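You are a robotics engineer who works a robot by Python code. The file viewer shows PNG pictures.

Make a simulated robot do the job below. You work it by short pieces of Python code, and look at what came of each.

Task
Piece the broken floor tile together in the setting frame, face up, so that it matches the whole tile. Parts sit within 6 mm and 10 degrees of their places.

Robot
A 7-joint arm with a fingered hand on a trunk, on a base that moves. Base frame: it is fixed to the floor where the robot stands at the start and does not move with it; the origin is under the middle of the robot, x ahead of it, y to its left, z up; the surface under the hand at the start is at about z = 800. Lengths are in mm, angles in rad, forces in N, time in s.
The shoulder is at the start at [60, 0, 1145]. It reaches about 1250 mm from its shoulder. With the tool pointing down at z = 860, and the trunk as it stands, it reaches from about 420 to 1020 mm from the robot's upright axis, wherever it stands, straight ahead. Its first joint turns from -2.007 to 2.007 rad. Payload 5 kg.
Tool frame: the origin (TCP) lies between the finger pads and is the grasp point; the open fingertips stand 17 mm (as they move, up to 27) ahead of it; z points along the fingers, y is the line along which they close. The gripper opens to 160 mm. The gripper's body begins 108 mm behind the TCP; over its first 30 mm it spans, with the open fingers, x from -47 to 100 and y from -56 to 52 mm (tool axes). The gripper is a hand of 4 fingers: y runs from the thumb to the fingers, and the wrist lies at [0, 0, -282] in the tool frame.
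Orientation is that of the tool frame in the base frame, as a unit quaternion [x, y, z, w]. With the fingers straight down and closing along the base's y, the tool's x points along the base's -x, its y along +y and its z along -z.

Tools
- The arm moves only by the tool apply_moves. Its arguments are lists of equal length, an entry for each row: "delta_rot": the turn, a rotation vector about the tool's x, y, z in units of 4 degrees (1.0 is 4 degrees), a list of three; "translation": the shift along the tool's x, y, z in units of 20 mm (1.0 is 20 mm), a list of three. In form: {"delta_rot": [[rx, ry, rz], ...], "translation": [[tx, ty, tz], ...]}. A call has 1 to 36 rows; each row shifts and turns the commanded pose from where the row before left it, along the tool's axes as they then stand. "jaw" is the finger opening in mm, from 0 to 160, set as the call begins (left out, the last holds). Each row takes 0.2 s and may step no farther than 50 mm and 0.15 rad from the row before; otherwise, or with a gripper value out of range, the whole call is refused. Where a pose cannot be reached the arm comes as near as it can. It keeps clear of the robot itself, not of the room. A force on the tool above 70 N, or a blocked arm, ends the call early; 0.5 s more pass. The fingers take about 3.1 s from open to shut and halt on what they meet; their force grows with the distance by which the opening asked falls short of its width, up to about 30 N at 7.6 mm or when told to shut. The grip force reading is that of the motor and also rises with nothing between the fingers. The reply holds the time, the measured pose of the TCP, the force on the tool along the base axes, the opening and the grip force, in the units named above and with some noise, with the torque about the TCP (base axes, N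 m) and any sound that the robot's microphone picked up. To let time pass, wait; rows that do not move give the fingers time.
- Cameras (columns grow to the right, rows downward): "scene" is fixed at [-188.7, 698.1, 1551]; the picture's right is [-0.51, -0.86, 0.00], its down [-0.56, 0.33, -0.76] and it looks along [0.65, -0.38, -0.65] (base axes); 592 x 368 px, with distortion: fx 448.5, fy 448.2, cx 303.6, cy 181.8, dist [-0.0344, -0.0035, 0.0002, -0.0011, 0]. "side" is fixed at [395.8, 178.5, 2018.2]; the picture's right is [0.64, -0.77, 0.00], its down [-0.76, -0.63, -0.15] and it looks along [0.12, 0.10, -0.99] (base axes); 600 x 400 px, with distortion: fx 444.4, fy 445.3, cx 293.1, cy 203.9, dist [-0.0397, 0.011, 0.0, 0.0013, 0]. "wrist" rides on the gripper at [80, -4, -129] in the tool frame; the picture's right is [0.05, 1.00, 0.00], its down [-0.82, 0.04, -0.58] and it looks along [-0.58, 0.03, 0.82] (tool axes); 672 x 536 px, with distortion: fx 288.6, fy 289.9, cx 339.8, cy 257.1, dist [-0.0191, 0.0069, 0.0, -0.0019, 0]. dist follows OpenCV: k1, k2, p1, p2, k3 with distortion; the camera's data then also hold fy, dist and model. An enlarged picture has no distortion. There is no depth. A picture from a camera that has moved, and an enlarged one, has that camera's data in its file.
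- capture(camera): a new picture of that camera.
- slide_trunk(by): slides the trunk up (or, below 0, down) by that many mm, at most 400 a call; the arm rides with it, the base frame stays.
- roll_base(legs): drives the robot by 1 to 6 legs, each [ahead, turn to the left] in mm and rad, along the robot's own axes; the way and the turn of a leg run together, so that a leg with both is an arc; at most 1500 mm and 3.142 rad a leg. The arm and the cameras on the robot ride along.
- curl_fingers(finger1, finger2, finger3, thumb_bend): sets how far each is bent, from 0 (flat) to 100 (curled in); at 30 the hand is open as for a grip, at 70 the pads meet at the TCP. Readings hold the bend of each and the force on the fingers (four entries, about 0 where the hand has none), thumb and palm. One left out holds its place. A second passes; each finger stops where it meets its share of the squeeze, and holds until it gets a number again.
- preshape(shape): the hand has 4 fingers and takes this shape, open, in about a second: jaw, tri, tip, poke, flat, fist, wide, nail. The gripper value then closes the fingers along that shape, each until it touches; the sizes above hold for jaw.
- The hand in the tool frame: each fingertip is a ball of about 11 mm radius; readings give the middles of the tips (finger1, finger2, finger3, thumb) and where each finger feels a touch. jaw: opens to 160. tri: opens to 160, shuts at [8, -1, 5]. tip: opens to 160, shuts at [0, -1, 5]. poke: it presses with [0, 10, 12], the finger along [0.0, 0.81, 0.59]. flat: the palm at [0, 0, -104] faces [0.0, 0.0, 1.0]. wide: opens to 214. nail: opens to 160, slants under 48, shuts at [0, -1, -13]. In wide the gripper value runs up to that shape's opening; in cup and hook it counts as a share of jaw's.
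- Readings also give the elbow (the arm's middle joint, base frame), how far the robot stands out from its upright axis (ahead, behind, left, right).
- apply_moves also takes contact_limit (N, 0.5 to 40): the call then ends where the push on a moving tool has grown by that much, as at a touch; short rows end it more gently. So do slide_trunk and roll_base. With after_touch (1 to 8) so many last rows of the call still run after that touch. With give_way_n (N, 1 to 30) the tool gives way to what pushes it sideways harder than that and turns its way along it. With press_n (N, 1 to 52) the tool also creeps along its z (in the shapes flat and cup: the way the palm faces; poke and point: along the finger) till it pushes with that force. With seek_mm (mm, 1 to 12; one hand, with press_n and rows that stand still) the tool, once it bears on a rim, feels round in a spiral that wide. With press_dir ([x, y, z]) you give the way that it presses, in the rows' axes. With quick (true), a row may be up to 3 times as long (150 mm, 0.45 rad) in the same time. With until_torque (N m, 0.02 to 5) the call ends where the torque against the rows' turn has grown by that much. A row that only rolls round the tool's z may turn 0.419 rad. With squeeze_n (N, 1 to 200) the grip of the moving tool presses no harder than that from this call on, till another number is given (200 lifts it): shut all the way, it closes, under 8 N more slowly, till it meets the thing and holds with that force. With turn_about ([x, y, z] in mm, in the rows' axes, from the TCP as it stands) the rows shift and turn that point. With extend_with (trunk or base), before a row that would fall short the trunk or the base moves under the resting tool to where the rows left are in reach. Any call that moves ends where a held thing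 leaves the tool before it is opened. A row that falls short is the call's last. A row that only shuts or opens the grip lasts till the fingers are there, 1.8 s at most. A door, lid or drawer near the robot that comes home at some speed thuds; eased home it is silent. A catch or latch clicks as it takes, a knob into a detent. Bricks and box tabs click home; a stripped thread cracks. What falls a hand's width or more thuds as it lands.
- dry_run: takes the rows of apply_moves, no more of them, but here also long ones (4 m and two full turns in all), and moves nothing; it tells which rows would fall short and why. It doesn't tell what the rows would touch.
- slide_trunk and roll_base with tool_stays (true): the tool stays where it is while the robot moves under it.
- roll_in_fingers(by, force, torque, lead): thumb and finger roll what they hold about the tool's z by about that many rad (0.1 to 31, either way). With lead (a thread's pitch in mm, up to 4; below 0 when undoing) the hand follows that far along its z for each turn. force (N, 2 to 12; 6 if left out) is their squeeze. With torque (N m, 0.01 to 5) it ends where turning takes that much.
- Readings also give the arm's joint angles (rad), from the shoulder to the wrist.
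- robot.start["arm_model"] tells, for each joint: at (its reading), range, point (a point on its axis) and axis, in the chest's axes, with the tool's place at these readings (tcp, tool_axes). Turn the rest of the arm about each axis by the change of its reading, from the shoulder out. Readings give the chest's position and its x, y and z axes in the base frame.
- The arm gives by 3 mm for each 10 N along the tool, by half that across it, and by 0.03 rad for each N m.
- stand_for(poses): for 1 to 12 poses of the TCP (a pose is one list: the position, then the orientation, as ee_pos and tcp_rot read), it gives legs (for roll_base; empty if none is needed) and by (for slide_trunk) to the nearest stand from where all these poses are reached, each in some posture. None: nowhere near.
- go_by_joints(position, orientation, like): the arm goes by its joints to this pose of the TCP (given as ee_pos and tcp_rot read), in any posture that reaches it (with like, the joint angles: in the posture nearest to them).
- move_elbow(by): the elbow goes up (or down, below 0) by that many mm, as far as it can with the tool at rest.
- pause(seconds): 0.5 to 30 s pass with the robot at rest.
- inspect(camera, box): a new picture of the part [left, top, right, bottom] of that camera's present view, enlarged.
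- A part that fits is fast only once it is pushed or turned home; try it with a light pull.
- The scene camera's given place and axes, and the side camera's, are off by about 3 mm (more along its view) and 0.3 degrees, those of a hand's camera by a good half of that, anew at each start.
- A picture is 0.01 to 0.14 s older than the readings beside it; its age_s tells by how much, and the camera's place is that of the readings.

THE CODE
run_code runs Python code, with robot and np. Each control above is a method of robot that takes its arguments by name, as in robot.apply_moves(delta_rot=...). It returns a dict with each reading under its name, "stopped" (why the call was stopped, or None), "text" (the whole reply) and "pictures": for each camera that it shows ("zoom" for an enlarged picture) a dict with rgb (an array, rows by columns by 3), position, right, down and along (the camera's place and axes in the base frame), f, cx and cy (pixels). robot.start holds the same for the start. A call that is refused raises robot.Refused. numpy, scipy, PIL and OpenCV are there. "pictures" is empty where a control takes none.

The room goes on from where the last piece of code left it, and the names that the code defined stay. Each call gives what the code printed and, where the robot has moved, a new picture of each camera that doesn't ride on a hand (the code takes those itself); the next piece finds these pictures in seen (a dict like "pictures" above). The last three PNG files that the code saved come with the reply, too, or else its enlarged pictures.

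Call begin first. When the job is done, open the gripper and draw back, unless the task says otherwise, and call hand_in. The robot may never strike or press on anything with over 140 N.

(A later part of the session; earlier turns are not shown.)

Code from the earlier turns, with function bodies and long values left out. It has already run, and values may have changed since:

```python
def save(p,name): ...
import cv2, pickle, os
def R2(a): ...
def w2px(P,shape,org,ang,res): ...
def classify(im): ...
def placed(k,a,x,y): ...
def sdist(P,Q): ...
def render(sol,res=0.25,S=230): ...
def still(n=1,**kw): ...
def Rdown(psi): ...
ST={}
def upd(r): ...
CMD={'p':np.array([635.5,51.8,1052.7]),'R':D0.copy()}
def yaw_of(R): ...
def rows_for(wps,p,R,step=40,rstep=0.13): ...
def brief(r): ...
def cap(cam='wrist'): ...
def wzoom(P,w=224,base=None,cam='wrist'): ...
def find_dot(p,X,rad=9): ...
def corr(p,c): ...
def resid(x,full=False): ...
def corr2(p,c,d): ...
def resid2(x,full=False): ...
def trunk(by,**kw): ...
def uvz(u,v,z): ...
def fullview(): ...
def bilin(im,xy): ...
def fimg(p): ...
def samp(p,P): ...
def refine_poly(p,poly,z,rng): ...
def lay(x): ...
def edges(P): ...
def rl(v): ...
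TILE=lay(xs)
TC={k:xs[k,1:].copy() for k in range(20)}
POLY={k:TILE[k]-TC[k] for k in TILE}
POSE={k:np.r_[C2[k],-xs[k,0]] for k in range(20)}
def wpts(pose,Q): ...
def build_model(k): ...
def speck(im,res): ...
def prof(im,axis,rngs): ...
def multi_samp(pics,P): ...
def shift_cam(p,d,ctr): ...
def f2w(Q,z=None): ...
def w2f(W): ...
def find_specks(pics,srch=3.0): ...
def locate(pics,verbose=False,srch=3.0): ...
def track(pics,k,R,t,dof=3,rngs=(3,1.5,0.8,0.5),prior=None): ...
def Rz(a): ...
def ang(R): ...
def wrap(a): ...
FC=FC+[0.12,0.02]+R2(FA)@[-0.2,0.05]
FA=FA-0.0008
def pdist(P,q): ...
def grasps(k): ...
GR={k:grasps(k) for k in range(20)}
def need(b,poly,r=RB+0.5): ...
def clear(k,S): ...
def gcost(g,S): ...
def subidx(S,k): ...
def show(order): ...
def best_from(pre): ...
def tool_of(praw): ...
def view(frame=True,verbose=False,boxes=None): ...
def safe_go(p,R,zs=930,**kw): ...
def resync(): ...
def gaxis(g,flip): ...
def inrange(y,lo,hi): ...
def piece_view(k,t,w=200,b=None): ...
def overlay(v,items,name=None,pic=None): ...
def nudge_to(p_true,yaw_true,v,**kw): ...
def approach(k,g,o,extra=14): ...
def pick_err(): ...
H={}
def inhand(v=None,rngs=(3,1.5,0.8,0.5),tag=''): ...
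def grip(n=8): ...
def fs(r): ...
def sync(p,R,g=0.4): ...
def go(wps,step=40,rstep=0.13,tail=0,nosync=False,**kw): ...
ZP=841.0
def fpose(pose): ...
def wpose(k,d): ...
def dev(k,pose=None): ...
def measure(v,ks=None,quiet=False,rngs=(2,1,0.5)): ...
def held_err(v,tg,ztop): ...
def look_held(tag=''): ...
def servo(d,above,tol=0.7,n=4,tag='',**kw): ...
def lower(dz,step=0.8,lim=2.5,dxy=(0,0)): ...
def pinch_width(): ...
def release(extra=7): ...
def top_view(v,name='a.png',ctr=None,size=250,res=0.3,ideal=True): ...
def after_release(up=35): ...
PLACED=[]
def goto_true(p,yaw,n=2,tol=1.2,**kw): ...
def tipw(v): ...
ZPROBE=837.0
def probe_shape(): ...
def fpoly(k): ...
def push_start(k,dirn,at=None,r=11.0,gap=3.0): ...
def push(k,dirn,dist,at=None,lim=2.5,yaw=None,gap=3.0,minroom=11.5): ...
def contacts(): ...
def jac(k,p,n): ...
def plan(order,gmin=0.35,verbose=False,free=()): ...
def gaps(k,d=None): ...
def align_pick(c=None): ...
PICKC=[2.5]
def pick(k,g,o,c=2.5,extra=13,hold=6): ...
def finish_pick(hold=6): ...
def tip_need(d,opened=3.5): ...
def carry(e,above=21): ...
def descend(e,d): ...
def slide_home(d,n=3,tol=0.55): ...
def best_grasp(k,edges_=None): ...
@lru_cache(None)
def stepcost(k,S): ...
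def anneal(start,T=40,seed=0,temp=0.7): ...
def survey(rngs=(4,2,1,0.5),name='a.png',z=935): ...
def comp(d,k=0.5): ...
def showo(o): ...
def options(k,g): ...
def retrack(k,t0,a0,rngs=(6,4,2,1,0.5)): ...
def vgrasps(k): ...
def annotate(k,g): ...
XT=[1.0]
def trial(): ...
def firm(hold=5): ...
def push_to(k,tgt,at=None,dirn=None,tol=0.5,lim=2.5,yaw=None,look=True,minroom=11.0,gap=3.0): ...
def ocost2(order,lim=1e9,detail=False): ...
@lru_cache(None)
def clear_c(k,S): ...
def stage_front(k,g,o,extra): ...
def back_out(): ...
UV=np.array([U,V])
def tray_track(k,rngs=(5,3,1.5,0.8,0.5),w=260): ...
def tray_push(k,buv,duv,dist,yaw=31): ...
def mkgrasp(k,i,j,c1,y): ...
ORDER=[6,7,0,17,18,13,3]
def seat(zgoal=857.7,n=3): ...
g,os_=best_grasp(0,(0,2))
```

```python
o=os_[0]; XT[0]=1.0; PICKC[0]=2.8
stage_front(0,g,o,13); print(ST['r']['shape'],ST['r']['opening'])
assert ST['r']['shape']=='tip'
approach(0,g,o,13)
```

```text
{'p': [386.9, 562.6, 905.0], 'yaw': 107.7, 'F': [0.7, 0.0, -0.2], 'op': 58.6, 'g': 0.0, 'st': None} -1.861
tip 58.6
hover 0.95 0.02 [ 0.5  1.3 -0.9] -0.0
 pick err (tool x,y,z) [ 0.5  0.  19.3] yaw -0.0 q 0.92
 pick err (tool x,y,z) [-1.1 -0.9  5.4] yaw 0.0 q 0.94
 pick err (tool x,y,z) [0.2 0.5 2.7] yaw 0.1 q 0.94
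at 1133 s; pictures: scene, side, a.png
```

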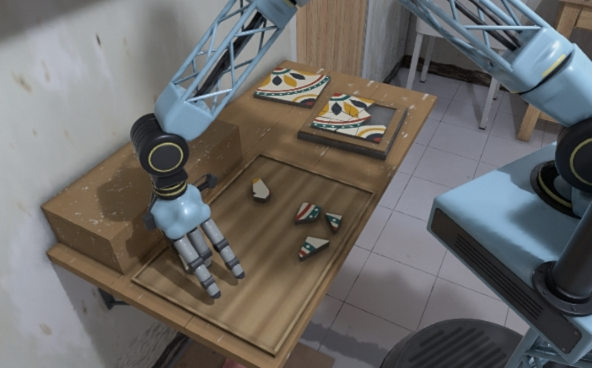

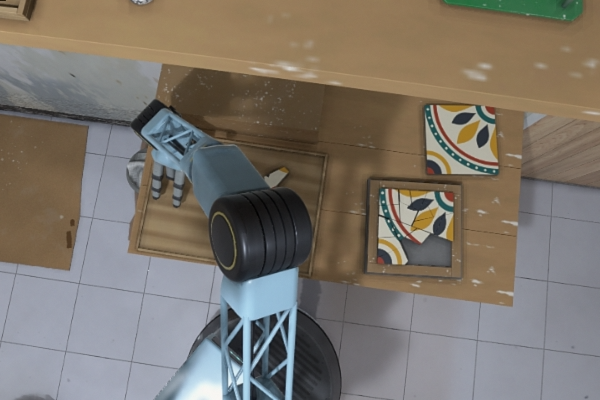

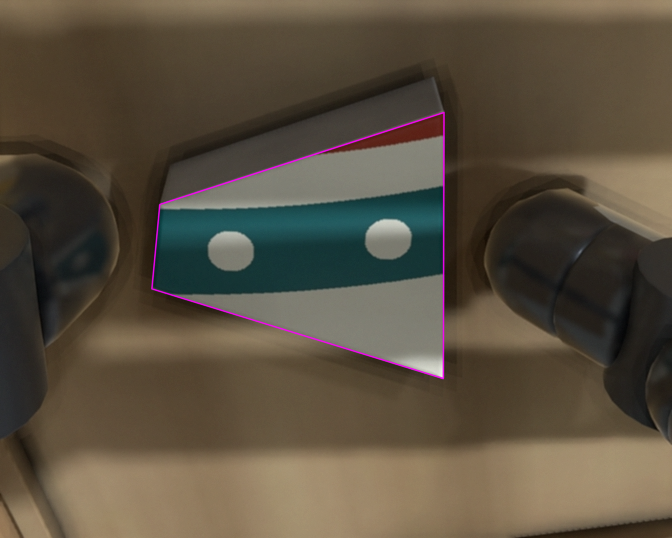

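```python
finish_pick(5); back_out()
e=np.array([1.0,0.1,0.]); d=np.array([0.3,0.4,0.])
print(gaps(0,e),gaps(0,d))
v=carry(e,above=19.5,tol=1.0); print(gaps(0,H['d']), H['tilt'], tip_need(e))
overlay(v,[(0,H['R'],H['t'],(255,0,255))],'a.png');
```

```text
{'p': [449.2, 600.9, 827.8], 'yaw': 107.8, 'F': [-0.1, -0.3, 0.3], 'op': 42.1, 'g': 3.0, 'st': None} [0.1, 3.0, 0.0, 0.0, 2.9, 0.0] [None, [-0.9, 22.8, 6.1], None, [-0.9, -23.7, 4.6]] [[0.5, 31.2, 5.8], [-0.2, -34.0, 4.0]]
 inhand gripped [-1.2  4.2  2.7] moved [ 0.1  0.3 -0.5] tilt xy [ 0.3 -0.1] turn 0.0 q 0.85
 inhand lifted [-1.3  4.2  2.8] moved [-0.1 -0.   0.2] tilt xy [ 0.3 -0.2] turn -0.0 q 0.85
  [1.0, 60.0, 1.0, 60.0] [0.1, 4.9, 0.0, 0.0, 4.9, 0.1]
 inhand held [-1.3  4.4  2.7] moved [-0.   0.2 -0.1] tilt xy [ 0.  -0.1] turn 0.0 q 0.85
{7: [3.0, 3.7], 6: [4.8, 4.6], 8: [3.0, 3.1], 19: [3.3, 3.3]} {7: [3.0, 3.7], 6: [4.1, 3.9], 8: [2.5, 2.6], 19: [2.8, 2.8]}
 carried 1.189 [0.0, 4.7, 0.1, 0.1, 4.6, 0.0]
 inhand  [-1.5  4.4  3. ] moved [-0.2  0.   0.2] tilt xy [ 0.3 -0.6] turn 0.1 q 0.73
  held dev [-0.7  1.1  0.2] above 19.7 tcp z 863.6 specks 17
 inhand  [-1.5  4.4  3. ] moved [ 0. -0. -0.] tilt xy [ 0.4 -0.2] turn -0.0 q 0.72
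  held dev [ 0.9 -0.5 -0.3] above 19.8 tcp z 863.8 specks 18
{7: [3.7, 4.2], 6: [5.2, 4.9], 8: [2.8, 2.8], 19: [3.0, 2.8]} [ 0.40212217 -0.24988699] (np.float64(857.5), 6)
at 1154 s; pictures: scene, side, b.png, a.png
```

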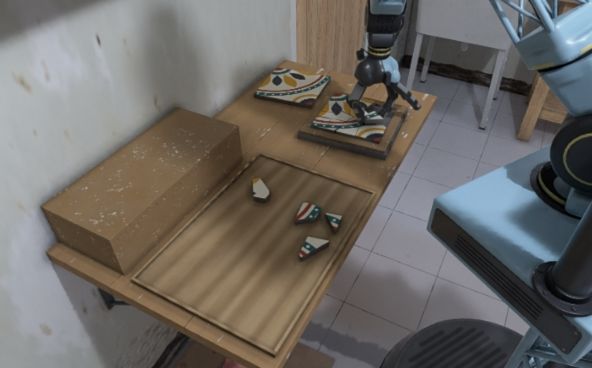

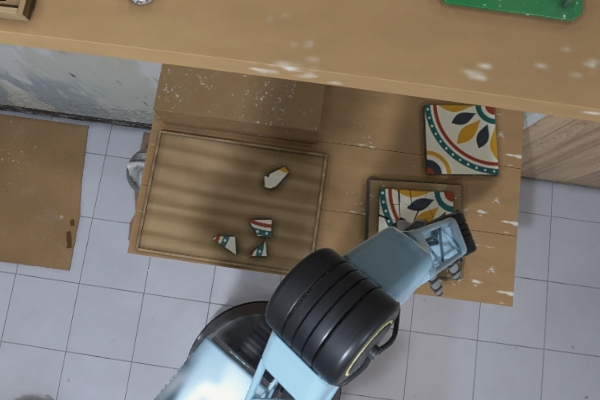

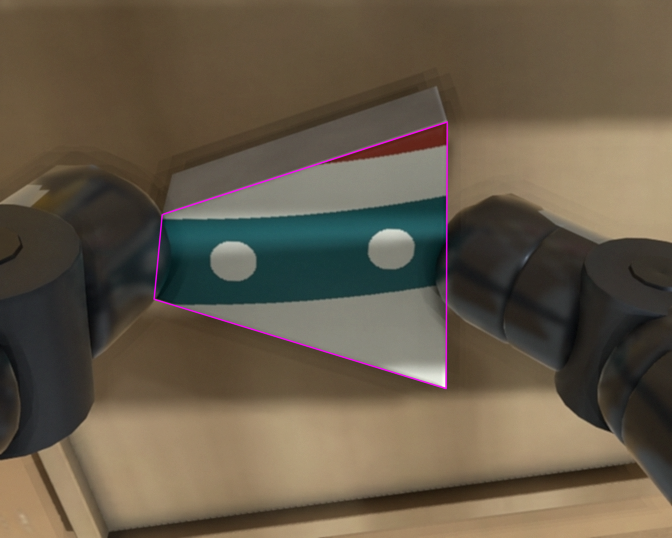

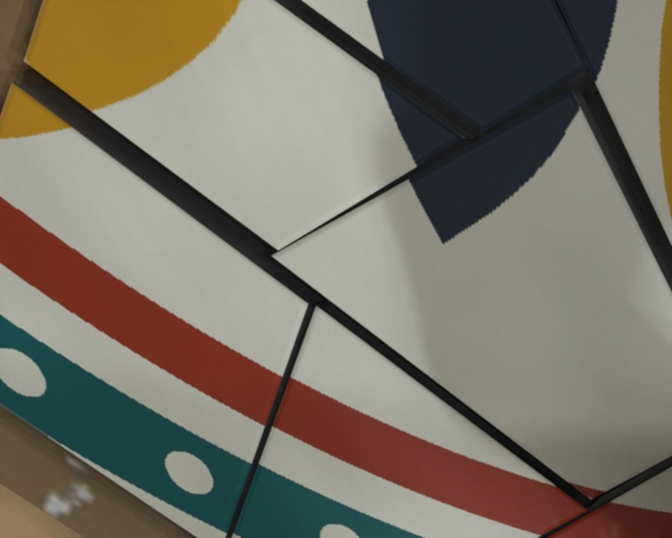

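```python
e=np.array([0.3,0.4,0.])
r,v=descend(e,e)
if seat():
    release(6); v=after_release()
else: print('not seated',H['t'][2]-ZP,H['tilt'])
```

```text
end height 858.2 (6), shard on floor at 844.0
  lower False [0.1, 0.3, 0.2] [0.0, 4.6, 0.1, 0.0, 5.3, 0.0] [None, [-1.0, 22.8, 5.7], None, [-1.1, -24.0, 6.2]]
 inhand  [-1.5  4.4  2.9] moved [ 0. -0. -0.] tilt xy [ 0.3 -0.4] turn -0.0 q 0.66
  held dev [-0.4 -0.  -0.3] above 13.7 tcp z 857.6 specks 14
  gaps {7: [3.8, 4.3], 6: [4.1, 3.8], 8: [1.8, 1.8], 19: [2.0, 1.9]}
  gaps {7: [3.8, 4.3], 6: [4.1, 3.8], 8: [1.8, 1.8], 19: [2.0, 1.9]}
  release 47.5 [0.0, 0.0, 0.0, 0.0, 0.0, 0.0] [0.2, -0.1, -0.3] []
 laid 0 [-1.5  1.2 -0.9] dz 0.0 tilt 0.3 q 0.95 specks 21
at 1160 s; pictures: scene, side, a.png
```

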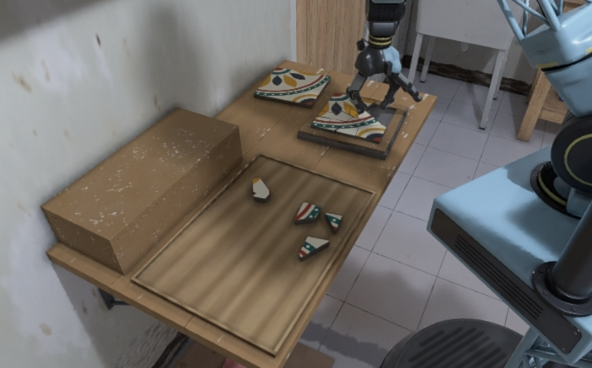

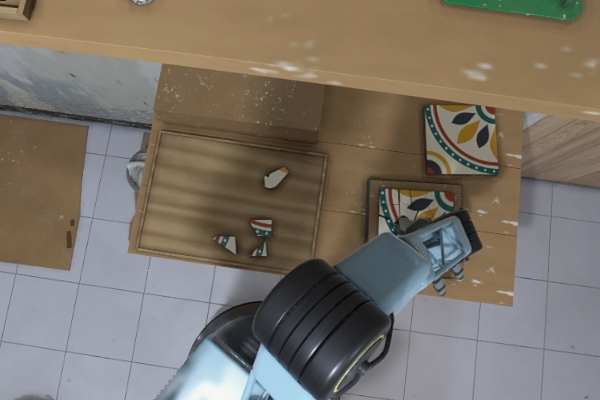

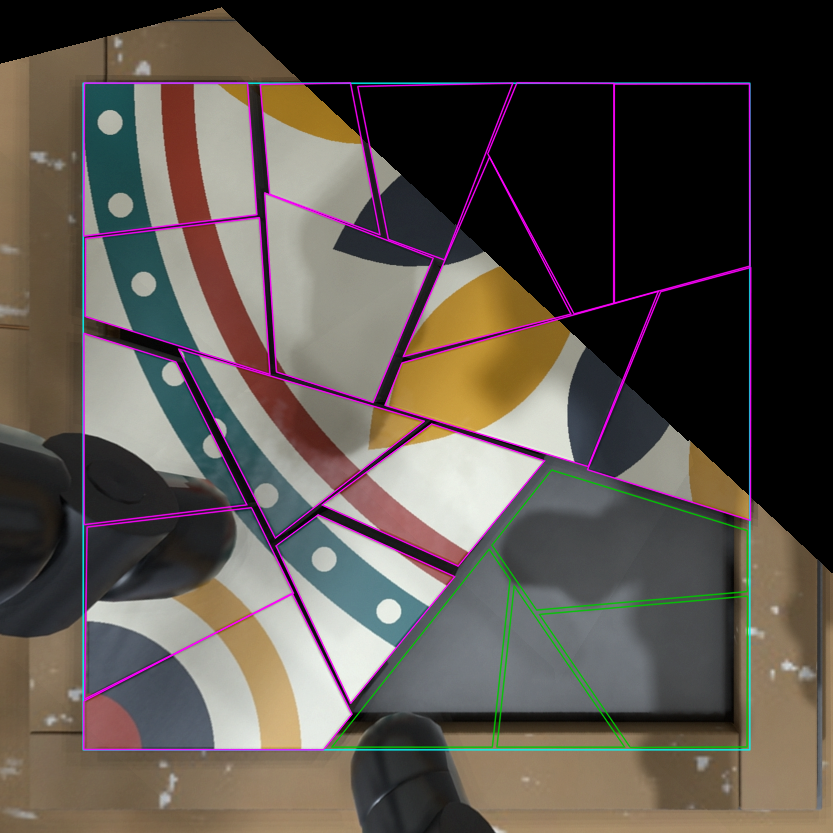

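```python
P_=plan(ORDER,verbose=True)
for k in (17,18,13,3): print(k,TILE[k].round(0).tolist(),TC[k].round(1),(wpts(POSE[k],POLY[k])@UV.T).round(0).tolist())
seen_=set()
for g in sorted(GR[17],key=lambda g:gcost(g,set(PLACED))[0]):
    key=(g['i'],g['j'])
    if key in seen_: continue
    seen_.add(key); print(key,{a:(np.round(b,1).tolist() if not isinstance(b,(dict,set)) else b) for a,b in g.items() if a in('beta','da','off','mg','w','b1','b2','rim')},gcost(g,set(PLACED)))
g,os_=best_grasp(17,(1,3))
```

```text
17 final [-1.8 -0.5 -0. ] entry [3.  1.7] clear 2.7
18 final [-2.1 -0.  -0. ] entry [0.1 2. ] clear 3.0
13 final [-0.  -0.5 -0. ] entry [-2.   2.6] clear 3.0
3 final [-0.6 -0.  -0. ] entry [-1.3  0.3] clear 2.3
17 [[-25.0, -99.0], [23.0, -99.0], [28.0, -49.0], [22.0, -40.0]] [  8.4 -77.5] [[-106.0, 456.0], [-117.0, 503.0], [-167.0, 497.0], [-175.0, 489.0]]
18 [[29.0, -51.0], [24.0, -99.0], [62.0, -99.0]] [ 38.6 -83.1] [[-73.0, 459.0], [-25.0, 466.0], [-34.0, 504.0]]
13 [[64.0, -99.0], [99.0, -99.0], [99.0, -54.0], [37.0, -59.0]] [ 74.6 -75.8] [[-57.0, 515.0], [-22.0, 518.0], [-26.0, 563.0], [-87.0, 552.0]]
3 [[23.0, -39.0], [36.0, -58.0], [99.0, -53.0], [99.0, -34.0], [41.0, -16.0]] [ 60.  -39.6] [[-59.0, 649.0], [-35.0, 648.0], [-1.0, 701.0], [-15.0, 713.0], [-65.0, 677.0]]
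Traceback (most recent call last):
  File "code110", line 7, in <module>
    seen_.add(key); print(key,{a:(np.round(b,1).tolist() if not isinstance(b,(dict,set)) else b) for a,b in g.items() if a in('beta','da','off','mg','w','b1','b2','rim')},gcost(g,set(PLACED)))
                                  ~~~~~~~~^^^^^
numpy._core._exceptions._UFuncOutputCastingError: Cannot cast ufunc 'multiply' output from dtype('float64') to dtype('bool') with casting rule 'same_kind'
at 1160 s; pictures: none, as the robot has not moved
```

```python
def listg(k,S=None):
    S=set(PLACED) if S is None else S; seen_=set()
    for g in sorted(GR[k],key=lambda g:gcost(g,S)[0]):
        key=(g['i'],g['j'])
        if key in seen_: continue
        seen_.add(key); print(k,key,'b%.0f da%d off%d mg%.0f w%.0f'%(g['beta'],g['da'],g['off'],g['mg'],g['w']),(g['b1']+TC[k]).round(0),(g['b2']+TC[k]).round(0),np.round(gcost(g,S),1))
listg(17); listg(18,set(PLACED)|{17}); listg(13,set(PLACED)|{17,18}); listg(3,set(PLACED)|{17,18,13})
g,os_=best_grasp(17,(1,3))
```

```text
17 (1, 3) b16 da0 off0 mg15 w30 [ 36. -85.] [-14. -65.] [ 4.3 12.5]
17 (101, 3) b0 da-12 off2 mg38 w38 [  30. -108.] [-11. -62.] [ 5.6 12.5]
18 (101, 2) b0 da10 off-1 mg27 w32 [  16. -108.] [ 57. -70.] [3.7 9.3]
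18 (100, 1) b0 da12 off-2 mg15 w49 [ 27. -39.] [  40. -111.] [ 5.3 12.2]
13 (0, 2) b2 da0 off0 mg11 w43 [  76. -111.] [ 73. -44.] [0.3 0. ]
13 (102, 3) b0 da6 off0 mg12 w55 [108. -46.] [ 48. -96.] [ 3.4 12.5]
13 (1, 3) b17 da0 off0 mg14 w48 [111. -68.] [ 43. -89.] [ 4.7 12.5]
3 (100, 2) b0 da-2 off0 mg7 w77 [ 11. -38.] [111. -41.] [ 3.1 12.5]
3 (1, 3) b11 da0 off0 mg22 w33 [ 59. -68.] [ 65. -11.] [ 3.2 12.5]
17 e1-3 b16 da0 off0 mg15 w30 h12 rim False
   {'flip': 0, 'yp': -68.0, 'yq': -166.0, 'vmax': 629.0, 'vcam': 523.0, 'room': [55.0, 14.0]}
   {'flip': 1, 'yp': 112.0, 'yq': 14.0, 'vmax': 567.0, 'vcam': 496.0, 'room': [13.0, 56.0]}
at 1160 s; pictures: none, as the robot has not moved
```

```python
o=os_[1]; XT[0]=1.0; PICKC[0]=2.2
stage_front(17,g,o,13); approach(17,g,o,13); trial()
```

```text
{'p': [464.5, 434.6, 905.5], 'yaw': 111.8, 'F': [-0.4, 0.4, 0.5], 'op': 41.2, 'g': 0.2, 'st': None} -2.103
hover 1.0 0.01 [ 0.8 -1.5 -0.4] 0.1
 pick err (tool x,y,z) [-0.4 -1.1 19.7] yaw -0.1 q 1.0
 pick err (tool x,y,z) [-0.8  1.6  6.2] yaw -0.1 q 1.0
 pick err (tool x,y,z) [ 0.  -0.9  3.5] yaw -0.1 q 1.0
 pick err (tool x,y,z) [1.1 0.3 2.1] yaw 0.4 q 1.0
 pick err (tool x,y,z) [-0.5  0.1  1.9] yaw -0.1 q 1.0
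{'p': [346.8, 366.0, 828.2], 'yaw': 111.7, 'F': [-0.5, 0.2, -0.2], 'op': 24.7, 'g': 3.5, 'st': None} [0.0, 3.0, 0.0, 0.0, 3.1, 0.0] [None, [1.4, 15.7, 6.1], None, [3.1, -13.9, 5.9]] [[-0.2, 24.2, 7.0], [0.1, -24.1, 3.7]]
 inhand gripped [3.1 3.3 2.3] moved [ 0.2  1.8 -0.1] tilt xy [0.9 0.2] turn 0.5 q 0.88
 inhand lifted [3.2 3.4 2.5] moved [0.1 0.1 0.1] tilt xy [ 1.4 -0.2] turn -0.1 q 0.88
 inhand 3s [3.2 3.3 2.4] moved [ 0.  -0.2 -0.1] tilt xy [ 1.  -0.3] turn 0.0 q 0.88
[0.0, 3.4, 0.1, 0.0, 3.3, 0.0] [None, [2.2, 15.6, 6.2], None, [2.3, -14.2, 5.4]]
at 1183 s; pictures: scene, side, a.png, b.png
```

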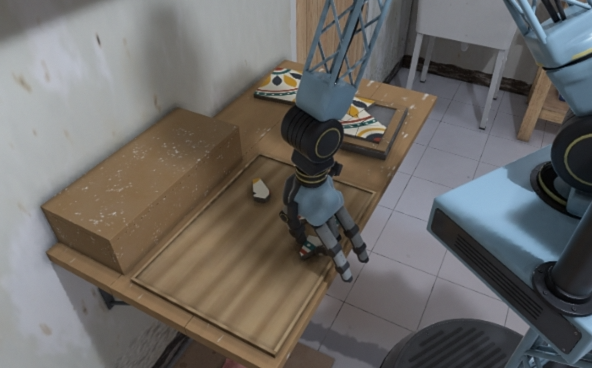

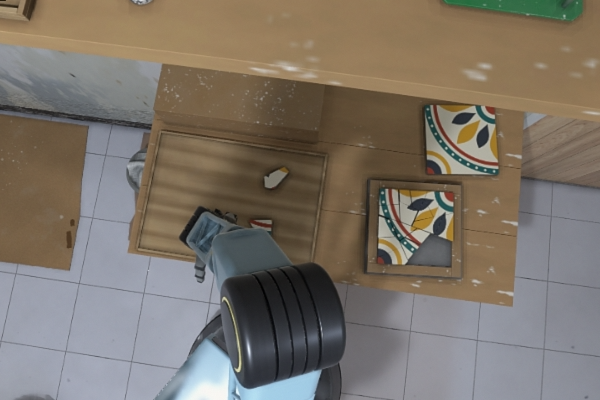

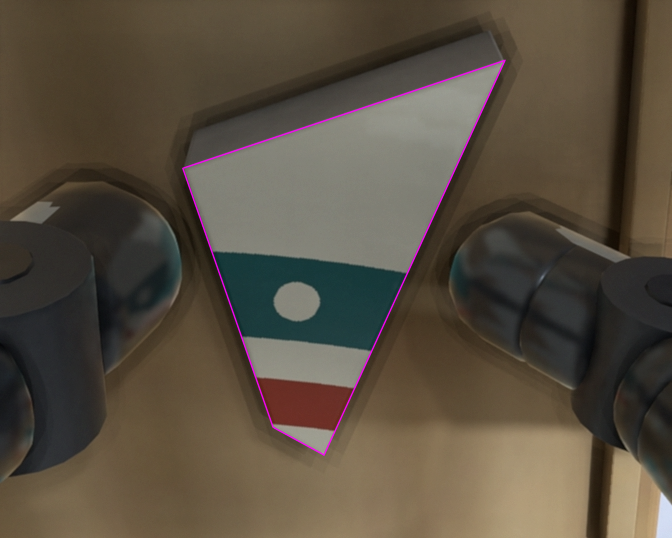

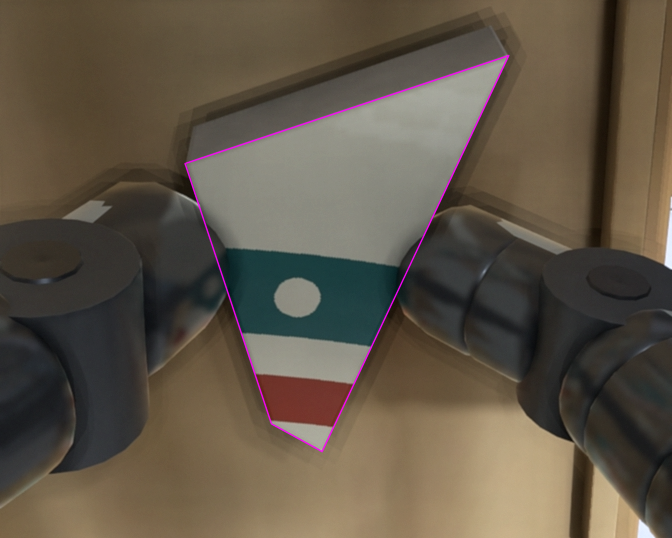

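```python
firm(5)
e=np.array([36.,4.,0.])
v=carry(e,above=19.5,tol=1.2); print(H['tilt'], tip_need(e))
im=top_view(v,None); cv2.polylines(im,[np.round(w2px(wpts(np.r_[H['t'][:2],ang(H['R'])],POLY[17]),im.shape,FC,FA,0.3)*16).astype(np.int32)],True,(255,255,0),1,cv2.LINE_AA,shift=4); save(im,'a.png')
```

```text
[1.0, 63.0, 0.0, 64.0] [0.1, 4.8, 0.1, 0.1, 4.7, 0.0]
 inhand held [3.3 3.1 2. ] moved [ 0.1 -0.2 -0.4] tilt xy [ 0.7 -0.3] turn -0.1 q 0.87
 carried -1.66 [0.0, 4.6, 0.1, 0.0, 4.6, 0.0]
 inhand  [3.1 3.1 2.4] moved [-0.2 -0.   0.4] tilt xy [ 1.  -0.7] turn 0.1 q 0.91
  held dev [36.2  2.7  0.1] above 20.4 tcp z 863.8 specks 15
 inhand  [3.1 3.1 2.4] moved [-0.  0.  0.] tilt xy [ 1.  -0.7] turn 0.0 q 0.9
  held dev [35.4  3.9 -0.2] above 19.6 tcp z 863.0 specks 10
[ 1.034025   -0.71015616] (841.5, 'floor')
at 1194 s; pictures: scene, side, a.png
```

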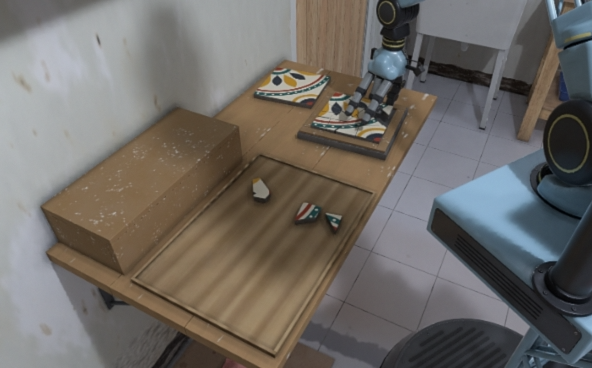

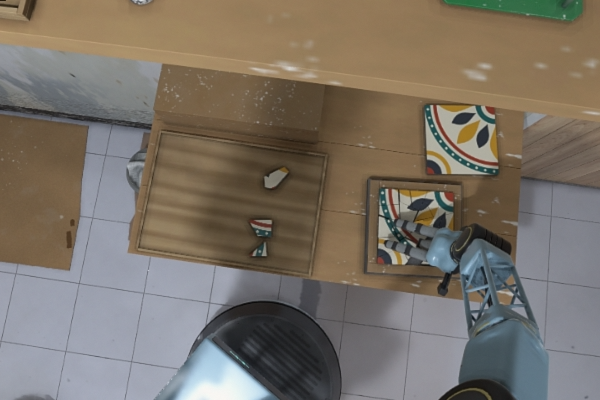

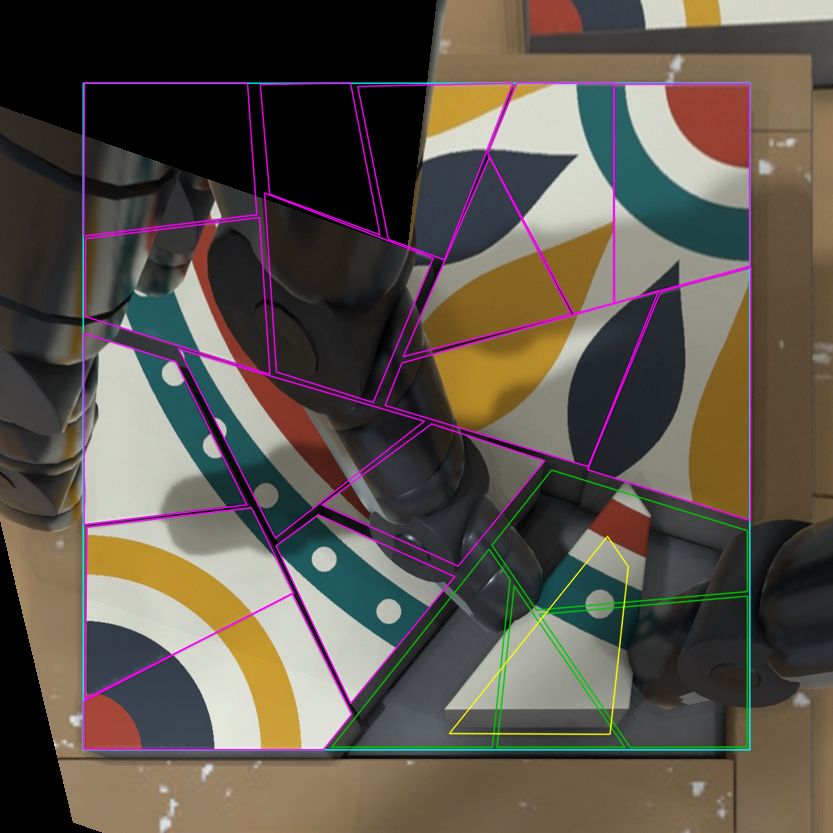

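```python
e=np.array([39.5,3.5,0.])
v=servo(e,17,tol=1.2)
r,v=descend(e,e)
print(H['t'][2]-ZP)
if H['t'][2]-ZP<2.5:
    release(5); v=after_release()
```

```text
inhand  [3.1 3.1 2.4] moved [-0. -0.  0.] tilt xy [ 1.  -0.7] turn -0.0 q 0.9
  held dev [35.4  3.9 -0.2] above 19.6 tcp z 863.0 specks 10
 inhand  [3.1 3.1 2.4] moved [ 0. -0. -0.] tilt xy [ 1.  -0.7] turn 0.0 q 0.91
  held dev [39.7  2.9  0.1] above 16.8 tcp z 860.2 specks 14
  end height 843.7 (floor), shard on floor at 843.4
  lower False [0.3, 0.3, -1.5] [0.1, 4.6, 0.0, 0.0, 4.6, 0.1] [None, [1.8, 15.8, 6.4], None, [2.7, -14.7, 4.2]]
 inhand  [3.2 3.1 2.3] moved [ 0.1 -0.  -0.1] tilt xy [ 1.1 -0.3] turn 0.0 q 0.92
  held dev [39.6  3.3  0.1] above 0.2 tcp z 843.5 specks 13
  gaps {0: [32.7, 31.8], 7: [33.0, 32.8], 19: [30.5, 30.5], 'rim0-1': [4.0, 4.1]}
0.2393531378327225
  release 28.7 [0.1, 0.1, 0.1, 0.1, 0.1, 0.0] [-0.9, -0.3, 0.5] []
 laid 17 [39.4  3.  -0.2] dz -0.4 tilt 0.2 q 1.00 specks 21
at 1203 s; pictures: scene, side, a.png
```

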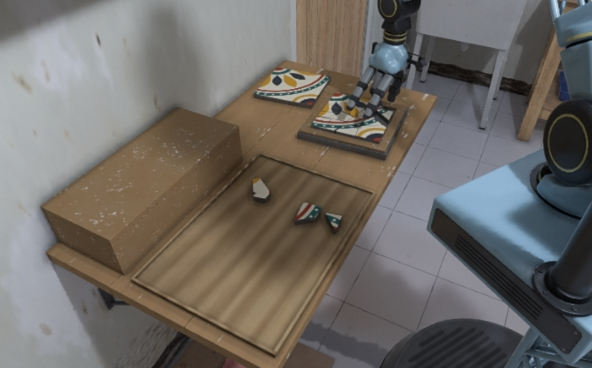

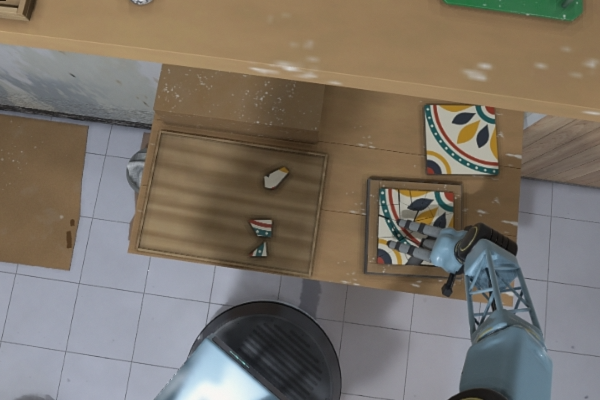

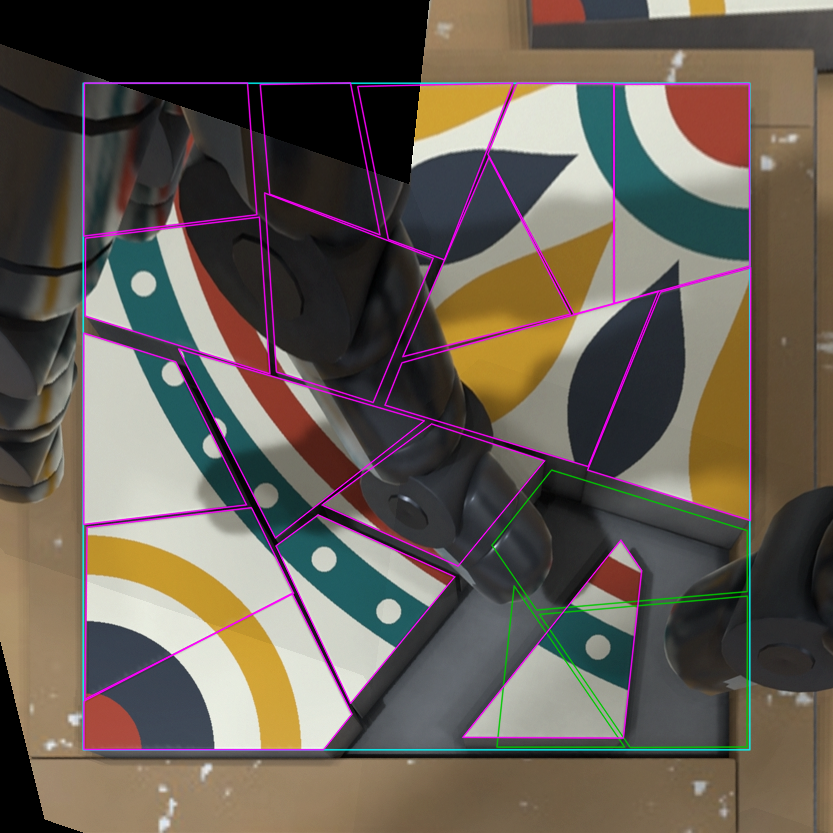

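```python
src='''
def long_push(k,tgt,at=None,step=7.0,tol=0.5,lim=2.5,yaw=None,gap=3.0,minroom=11.0,nmax=14,zc=3.0):
    tgt=np.asarray(tgt,float); d=tgt-dev(k)[:2]
    st,run,d,room=push_start(k,d,at,r=10.0,gap=gap); print('long_push',k,'from',dev(k).round(1),'start',st.round(1),'room %.1f'%room)
    if room<minroom: print('  no room'); return None
    if CMD['p'][2]<868: go([(np.r_[CMD['p'][:2],870],CMD['R'])],step=8)
    probe_shape(); tip=np.array(ST['r']['fingertips'][1])*[0,1,1]
    if yaw is None:
        w=R2(FA)@d; yaw=float(np.clip(inrange(np.degrees(np.arctan2(w[1],w[0]))+180,-260,100),-245,90))
    Ry=Rdown(yaw); xy=f2w(st)-(Ry@tip)[:2]
    safe_go(np.r_[xy,868],Ry,zs=870,yaw=yaw,tail=1)
    v=goto_true(np.r_[xy,ZPROBE+16+3],yaw,step=6,tol=1.2,n=3)
    r=go([(CMD['p']+[0,0,ZPROBE+zc-v['p'][2]],CMD['R'])],step=1.5,contact_limit=2.5,tail=1,nosync=True)
    if r['stopped']:
        print('  touched on the way down',r['ee_pos'],r['force'],r.get('touch')); go([(CMD['p']+[0,0,25],CMD['R'])],step=5); return None
    for it in range(nmax):
        v=view(); q=measure(v,[k],quiet=True,rngs=(5,3,1.5,0.8,0.5)); er=tgt-dev(k)[:2]; rem=er@d; b=w2f(v['p']+v['R']@tip); free=pdist(fpoly(k),b)-10.0
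        print('  ',dev(k).round(1),'left %.1f free %.1f'%(rem,free),'seen' if q else 'UNSEEN','specks',v['n'])
        if rem<tol or (it and (r['stopped'] or not q)) or it==nmax-1: break
        s=min(step,rem*0.9); dd=er/np.linalg.norm(er) if rem>6 else d
        dd=dd if dd@d>0.93 else d
        side=((st-b)-d*((st-b)@d)) if it==0 else np.zeros(2)
        r=go([(CMD['p']+np.r_[R2(FA)@(dd*(max(free,0)+s)+side),ZPROBE+zc-v['p'][2]],CMD['R'])],step=1.0 if rem>9 else 0.6,contact_limit=lim,tail=1,nosync=True)
        if r['stopped']: print('   stop',r['force'],r.get('touch'))
        POSE[k][:2]+=R2(FA)@dd*s*(0.5 if r['stopped'] else 0.9)
    go([(CMD['p']+np.r_[R2(FA)@(-d*2.5),2],CMD['R']),(CMD['p']+np.r_[R2(FA)@(-d*2.5),32],CMD['R'])],step=4,nosync=True)
    return survey()
'''
open('lib8.py','w').write(src); exec(src)
v=long_push(17,(-1.6,-0.3)); print(gaps(17))
```

```text
long_push 17 from [39.4  2.8 -0.2] start [ 77.6 -74.3] room 23.9
   [39.4  2.7 -0.2] left 41.1 free 3.3 seen specks 8
   [34.   3.3  0.8] left 35.7 free -0.5 seen specks 8
   [27.2  3.8  0.7] left 29.0 free -0.5 seen specks 8
   [20.5  3.5 -0.7] left 22.3 free -0.5 seen specks 9
   [12.4  4.  -1.6] left 14.3 free -0.5 seen specks 8
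   [ 6.5  3.4 -3.8] left 8.4 free -0.3 seen specks 6
   [ 1.5  2.3 -1.4] left 3.2 free -0.5 seen specks 5
   [-1.1  1.5  1.6] left 0.7 free -0.4 seen specks 4
   [-1.7  1.4  1.6] left 0.0 free -0.9 seen specks 4
 survey specks 36 missed [] {11: [-0.6, 0.9, -0.1], 16: [0.7, 0.6, 0.1], 12: [2.1, 0.8, -0.2], 5: [1.0, 1.6, -0.1], 19: [-0.7, -0.7, 0.0], 8: [0.1, -1.7, -0.5], 10: [-0.6, -2.1, -0.1], 15: [2.4, 1.6, -0.9], 1: [2.8, 0.2, 1.1], 4: [2.0, 0.7, 0.7], 9: [-0.2, 1.4, -0.2], 14: [0.4, 2.3, -0.2], 2: [2.3, 2.1, 0.4], 6: [-1.3, 2.7, 0.7], 7: [-1.0, 2.9, -0.9], 0: [-1.6, 1.2, -0.9], 17: [-1.9, 1.5, 1.7]}
{0: [2.1, -0.1], 7: [1.0, 0.5], 19: [-0.2, 0.2], 'rim0-1': [1.2, 2.6]}
at 1234 s; pictures: scene, side, a.png
```

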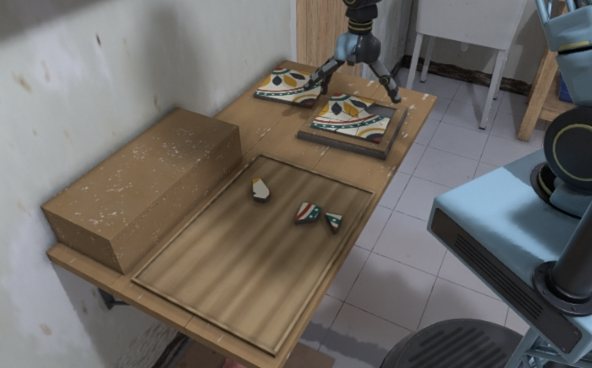

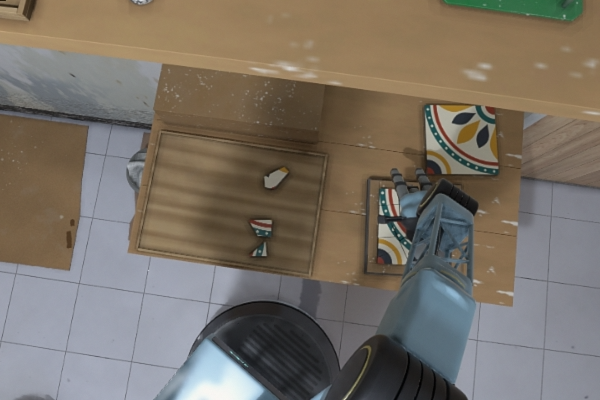

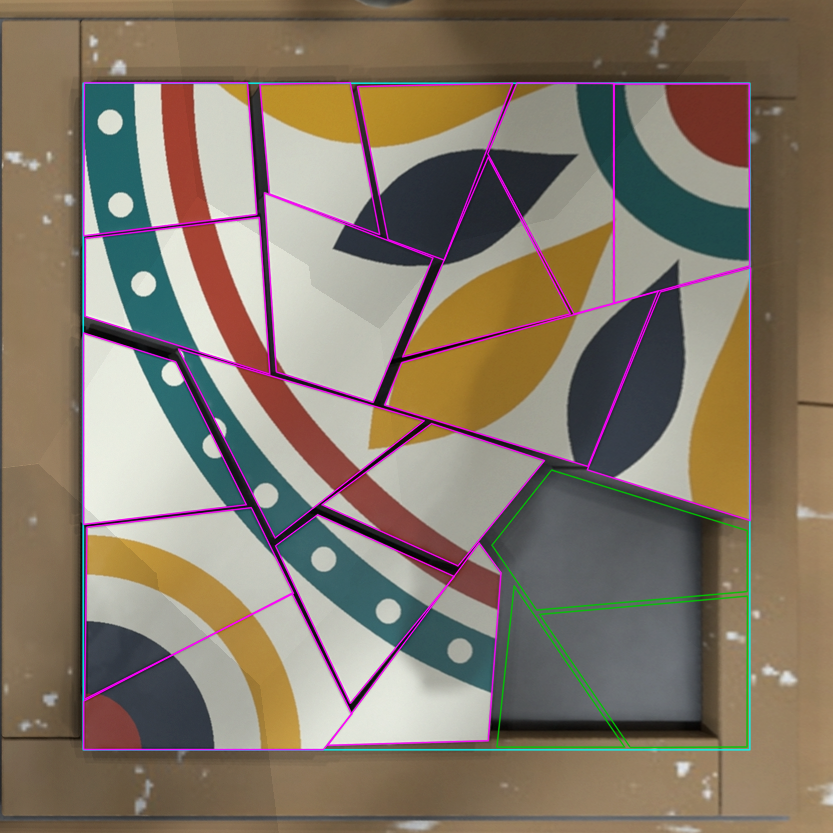

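```python
P_=plan(ORDER,verbose=True)
g,os_=best_grasp(18,(101,2))
print(g['b1']+TC[18],g['b2']+TC[18])
```

```text
18 final [-1.2 -0.  -0. ] entry [0.4 2. ] clear 3.0
13 final [-0. -0. -0.] entry [-2.  4.] clear 3.0
3 final [-0. -0. -0.] entry [-1.1  1. ] clear 2.1
18 e101-2 b0 da10 off-1 mg27 w32 h9 rim True
   {'flip': 0, 'yp': -182.0, 'yq': 78.0, 'vmax': 534.0, 'vcam': 578.0, 'room': [17.0, 22.0]}
   {'flip': 1, 'yp': -2.0, 'yq': -102.0, 'vmax': 586.0, 'vcam': 400.0, 'room': [22.0, 18.0]}
[  15.54914694 -107.58734451] [ 56.96357645 -69.9475729 ]
at 1234 s; pictures: none, as the robot has not moved
```

```python
o=os_[1]; XT[0]=0.7; PICKC[0]=2.2
stage_front(18,g,o,13); approach(18,g,o,13)
```

```text
{'p': [511.6, 357.1, 902.7], 'yaw': -2.4, 'F': [0.2, -0.1, -1.0], 'op': 45.5, 'g': 0.1, 'st': None} -0.66
hover 0.99 0.01 [ 0.7 -2.5 -0.1] -0.0
 pick err (tool x,y,z) [-0.2  0.4 20.7] yaw -0.2 q 0.99
 pick err (tool x,y,z) [-0.1 -0.1  7.2] yaw -0.2 q 0.99
 pick err (tool x,y,z) [-0.2 -0.2  2. ] yaw 0.3 q 0.99
at 1243 s; pictures: scene, side, a.png
```

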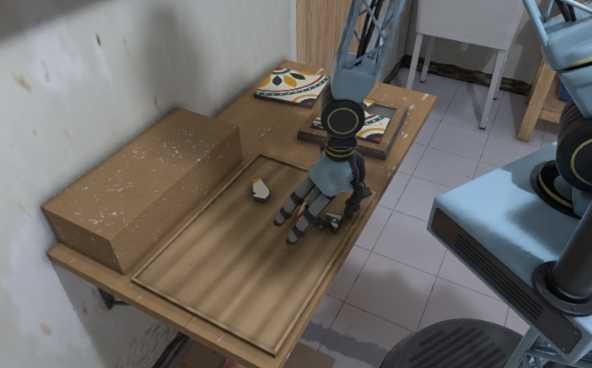

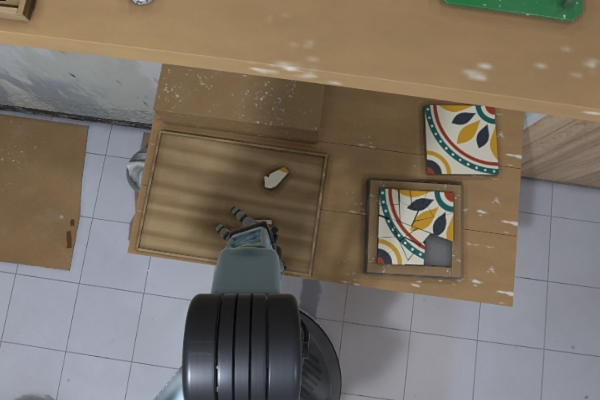

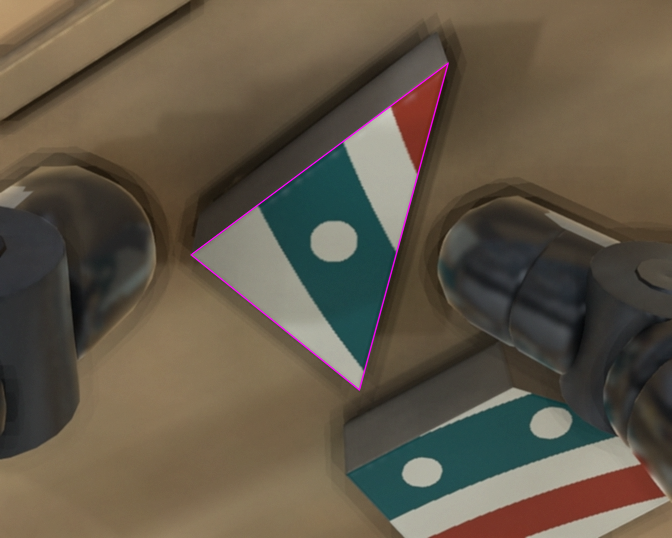

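```python
trial()
```

```text
{'p': [388.5, 276.5, 828.2], 'yaw': -2.9, 'F': [0.4, -0.1, -0.3], 'op': 28.9, 'g': 2.7, 'st': None} [0.0, 2.4, 0.0, 0.0, 2.6, 0.1] [None, [1.2, 15.9, 6.1], None, [-0.1, -15.4, 4.3]] [[-0.1, 25.1, 5.6], [0.8, -27.3, 3.9]]
 inhand gripped [2.5 6.3 2.3] moved [ 0.1  1.4 -0.2] tilt xy [ 0.4 -0.2] turn -0.5 q 0.91
 inhand lifted [2.4 6.3 2.4] moved [-0.   0.   0.1] tilt xy [ 0.5 -0.4] turn 0.0 q 0.92
 inhand 3s [2.5 6.3 2.4] moved [ 0.  0. -0.] tilt xy [ 0.5 -0.4] turn -0.0 q 0.91
[0.0, 2.5, 0.1, 0.0, 2.7, 0.0] [None, [0.4, 16.2, 5.9], None, [0.2, -16.1, 4.4]]
at 1249 s; pictures: scene, side, b.png
```

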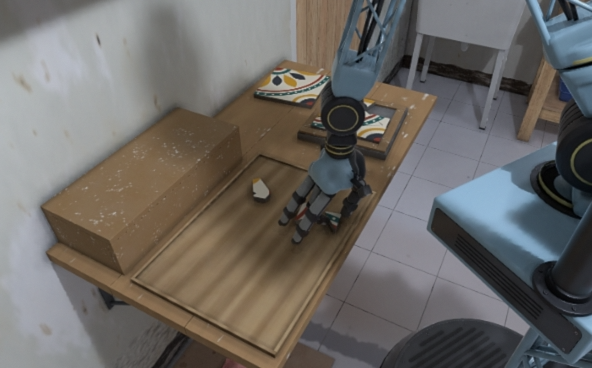

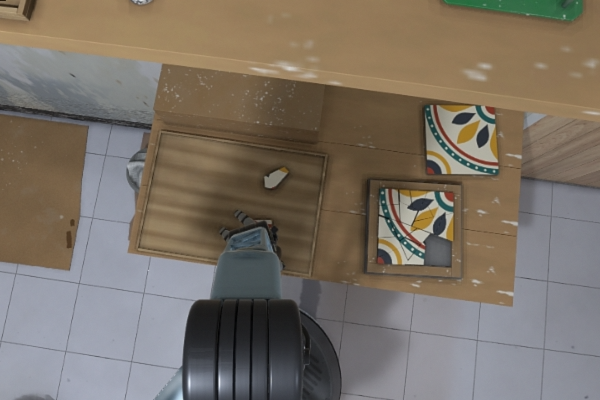

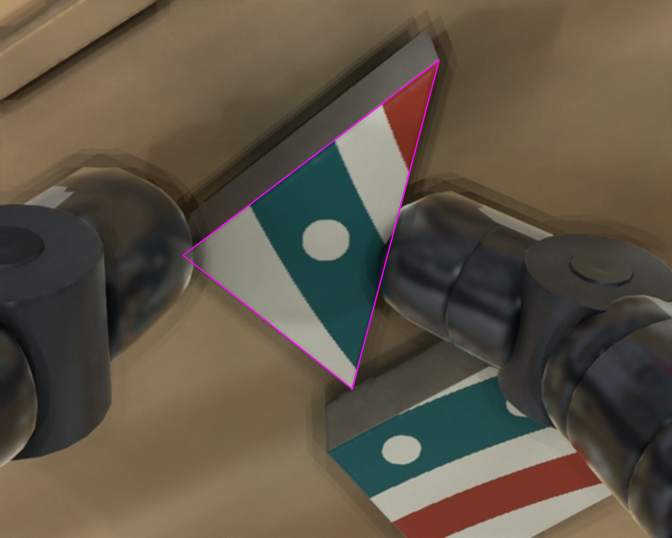

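```python
firm(5)
e=np.array([25.,22.,0.])
v=carry(e,above=19.5,tol=1.2); print(H['tilt'], tip_need(e))
for dy in (16,19,22,24):
    print(dy,[(dx,round(float(tip_need(np.array([dx,dy,0.]))[0]),1),tip_need(np.array([dx,dy,0.]))[1]) for dx in (22,25,28,31)])
def show_held(v,name='a.png'):
    im=top_view(v,None); cv2.polylines(im,[np.round(w2px(wpts(np.r_[H['t'][:2],ang(H['R'])],POLY[H['k']]),im.shape,FC,FA,0.3)*16).astype(np.int32)],True,(255,255,0),1,cv2.LINE_AA,shift=4)
    f=ST['r']['fingertips']
    for tip,r_ in ((f[1],12),(f[3],14)):
        q=w2px((v['p']+v['R']@np.array([0,tip[1],4.]))[None,:2],im.shape,FC,FA,0.3)[0]; cv2.circle(im,(int(q[0]),int(q[1])),int(r_/0.3),(255,128,0),1,cv2.LINE_AA)
    save(im,name)
show_held(v)
```

```text
[0.0, 63.0, 3.0, 63.0] [0.1, 4.3, 0.0, 0.0, 4.3, 0.0]
 inhand held [2.4 6.3 2.5] moved [-0.  -0.   0.2] tilt xy [ 0.4 -0.5] turn -0.1 q 0.9
 carried -0.094 [0.0, 4.2, 0.0, 0.0, 4.3, 0.0]
 inhand  [2.6 6.3 2.3] moved [ 0.2  0.  -0.2] tilt xy [ 0.8 -0.7] turn -0.1 q 0.9
  held dev [22.5 21.1  0.1] above 21.8 tcp z 865.1 specks 12
 inhand  [2.6 6.3 2.4] moved [-0.   0.   0.1] tilt xy [ 0.6 -0.6] turn -0.0 q 0.91
  held dev [24.6 21.8  0.1] above 19.5 tcp z 862.9 specks 12
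[ 0.63629373 -0.63831678] (np.float64(846.8527334249083), 17)
16 [(22, 852.2, 17), (25, 847.5, 'rim'), (28, 847.5, 'rim'), (31, 847.5, 'rim')]
19 [(22, 852.5, 17), (25, 846.0, 'rim'), (28, 846.0, 'rim'), (31, 846.0, 'rim')]
22 [(22, 852.7, 17), (25, 846.9, 17), (28, 843.1, 'rim'), (31, 843.1, 'rim')]
24 [(22, 852.9, 17), (25, 847.5, 17), (28, 841.5, 'floor'), (31, 841.5, 'floor')]
at 1260 s; pictures: scene, side, a.png
```

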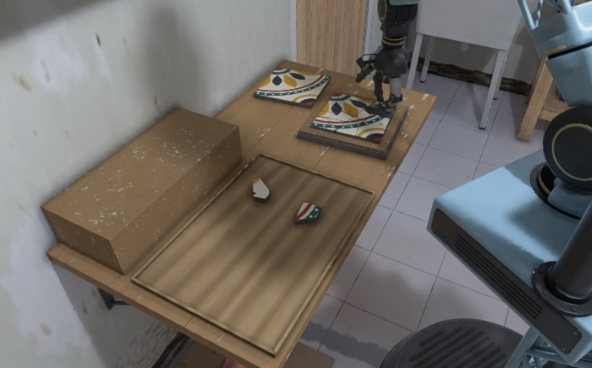

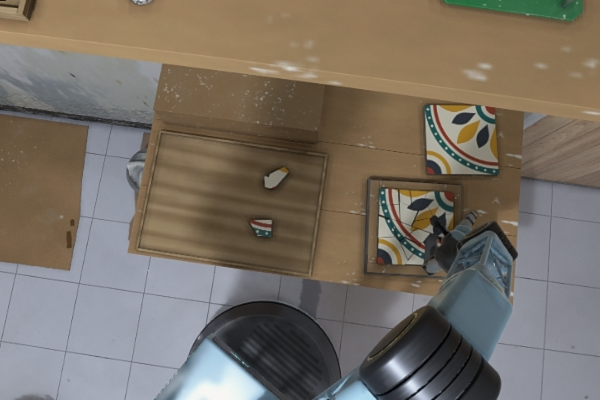

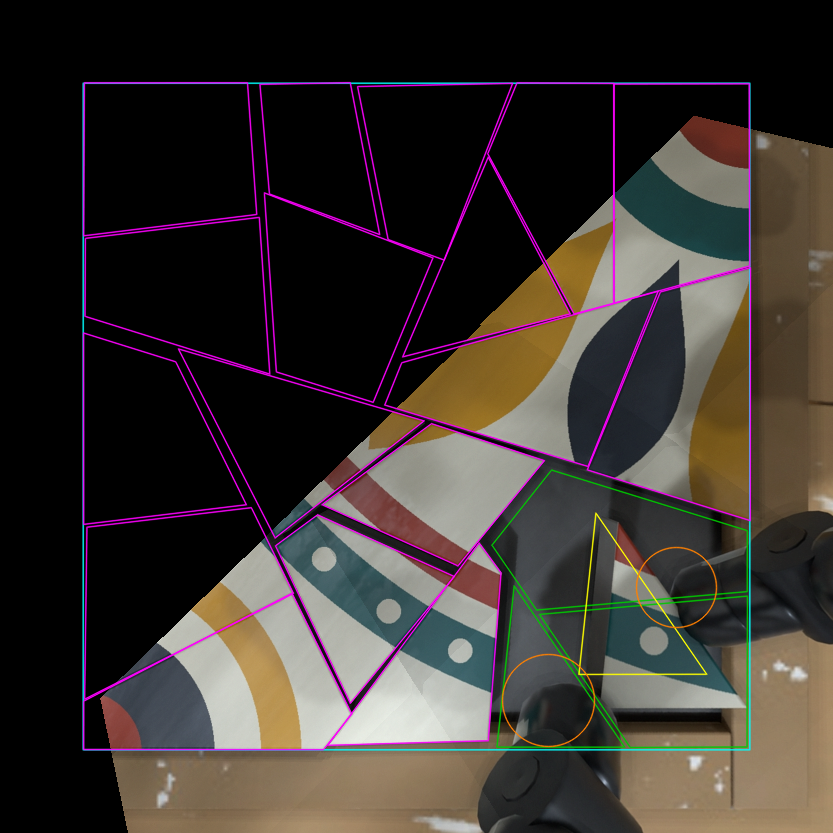

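```python
e=np.array([29.,23.5,0.])
v=servo(e,17,tol=1.0)
r,v=descend(e,e)
print(H['t'][2]-ZP)
if H['t'][2]-ZP<3:
    release(5); v=after_release()
```

```text
inhand  [2.6 6.3 2.4] moved [ 0. -0. -0.] tilt xy [ 0.6 -0.6] turn -0.0 q 0.91
  held dev [24.6 21.9  0.1] above 19.6 tcp z 862.9 specks 12
 inhand  [2.6 6.3 2.4] moved [ 0. -0.  0.] tilt xy [ 0.5 -0.6] turn 0.0 q 0.91
  held dev [29.9 23.1  0.1] above 17.0 tcp z 860.4 specks 10
  end height 843.7 (floor), shard on floor at 843.4
  lower False [-0.5, 0.5, -0.3] [0.1, 4.2, 0.1, 0.1, 4.3, 0.0] [None, [0.1, 16.3, 6.2], None, [0.0, -15.8, 3.6]]
 inhand  [2.7 6.3 2.2] moved [ 0.1 -0.  -0.2] tilt xy [ 0.3 -0.6] turn -0.1 q 0.91
  held dev [29.8 22.8  0.2] above 1.0 tcp z 844.1 specks 10
  gaps {17: [30.1, 31.4], 'rim0-1': [23.5, 23.6]}
0.9537408028860455
  release 31.7 [0.0, 0.0, 0.1, 0.1, 0.1, 0.1] [-0.1, 0.2, -0.2] []
 laid 18 [29.8 23.   0.3] dz -0.1 tilt 0.2 q 0.99 specks 14
at 1269 s; pictures: scene, side, a.png
```

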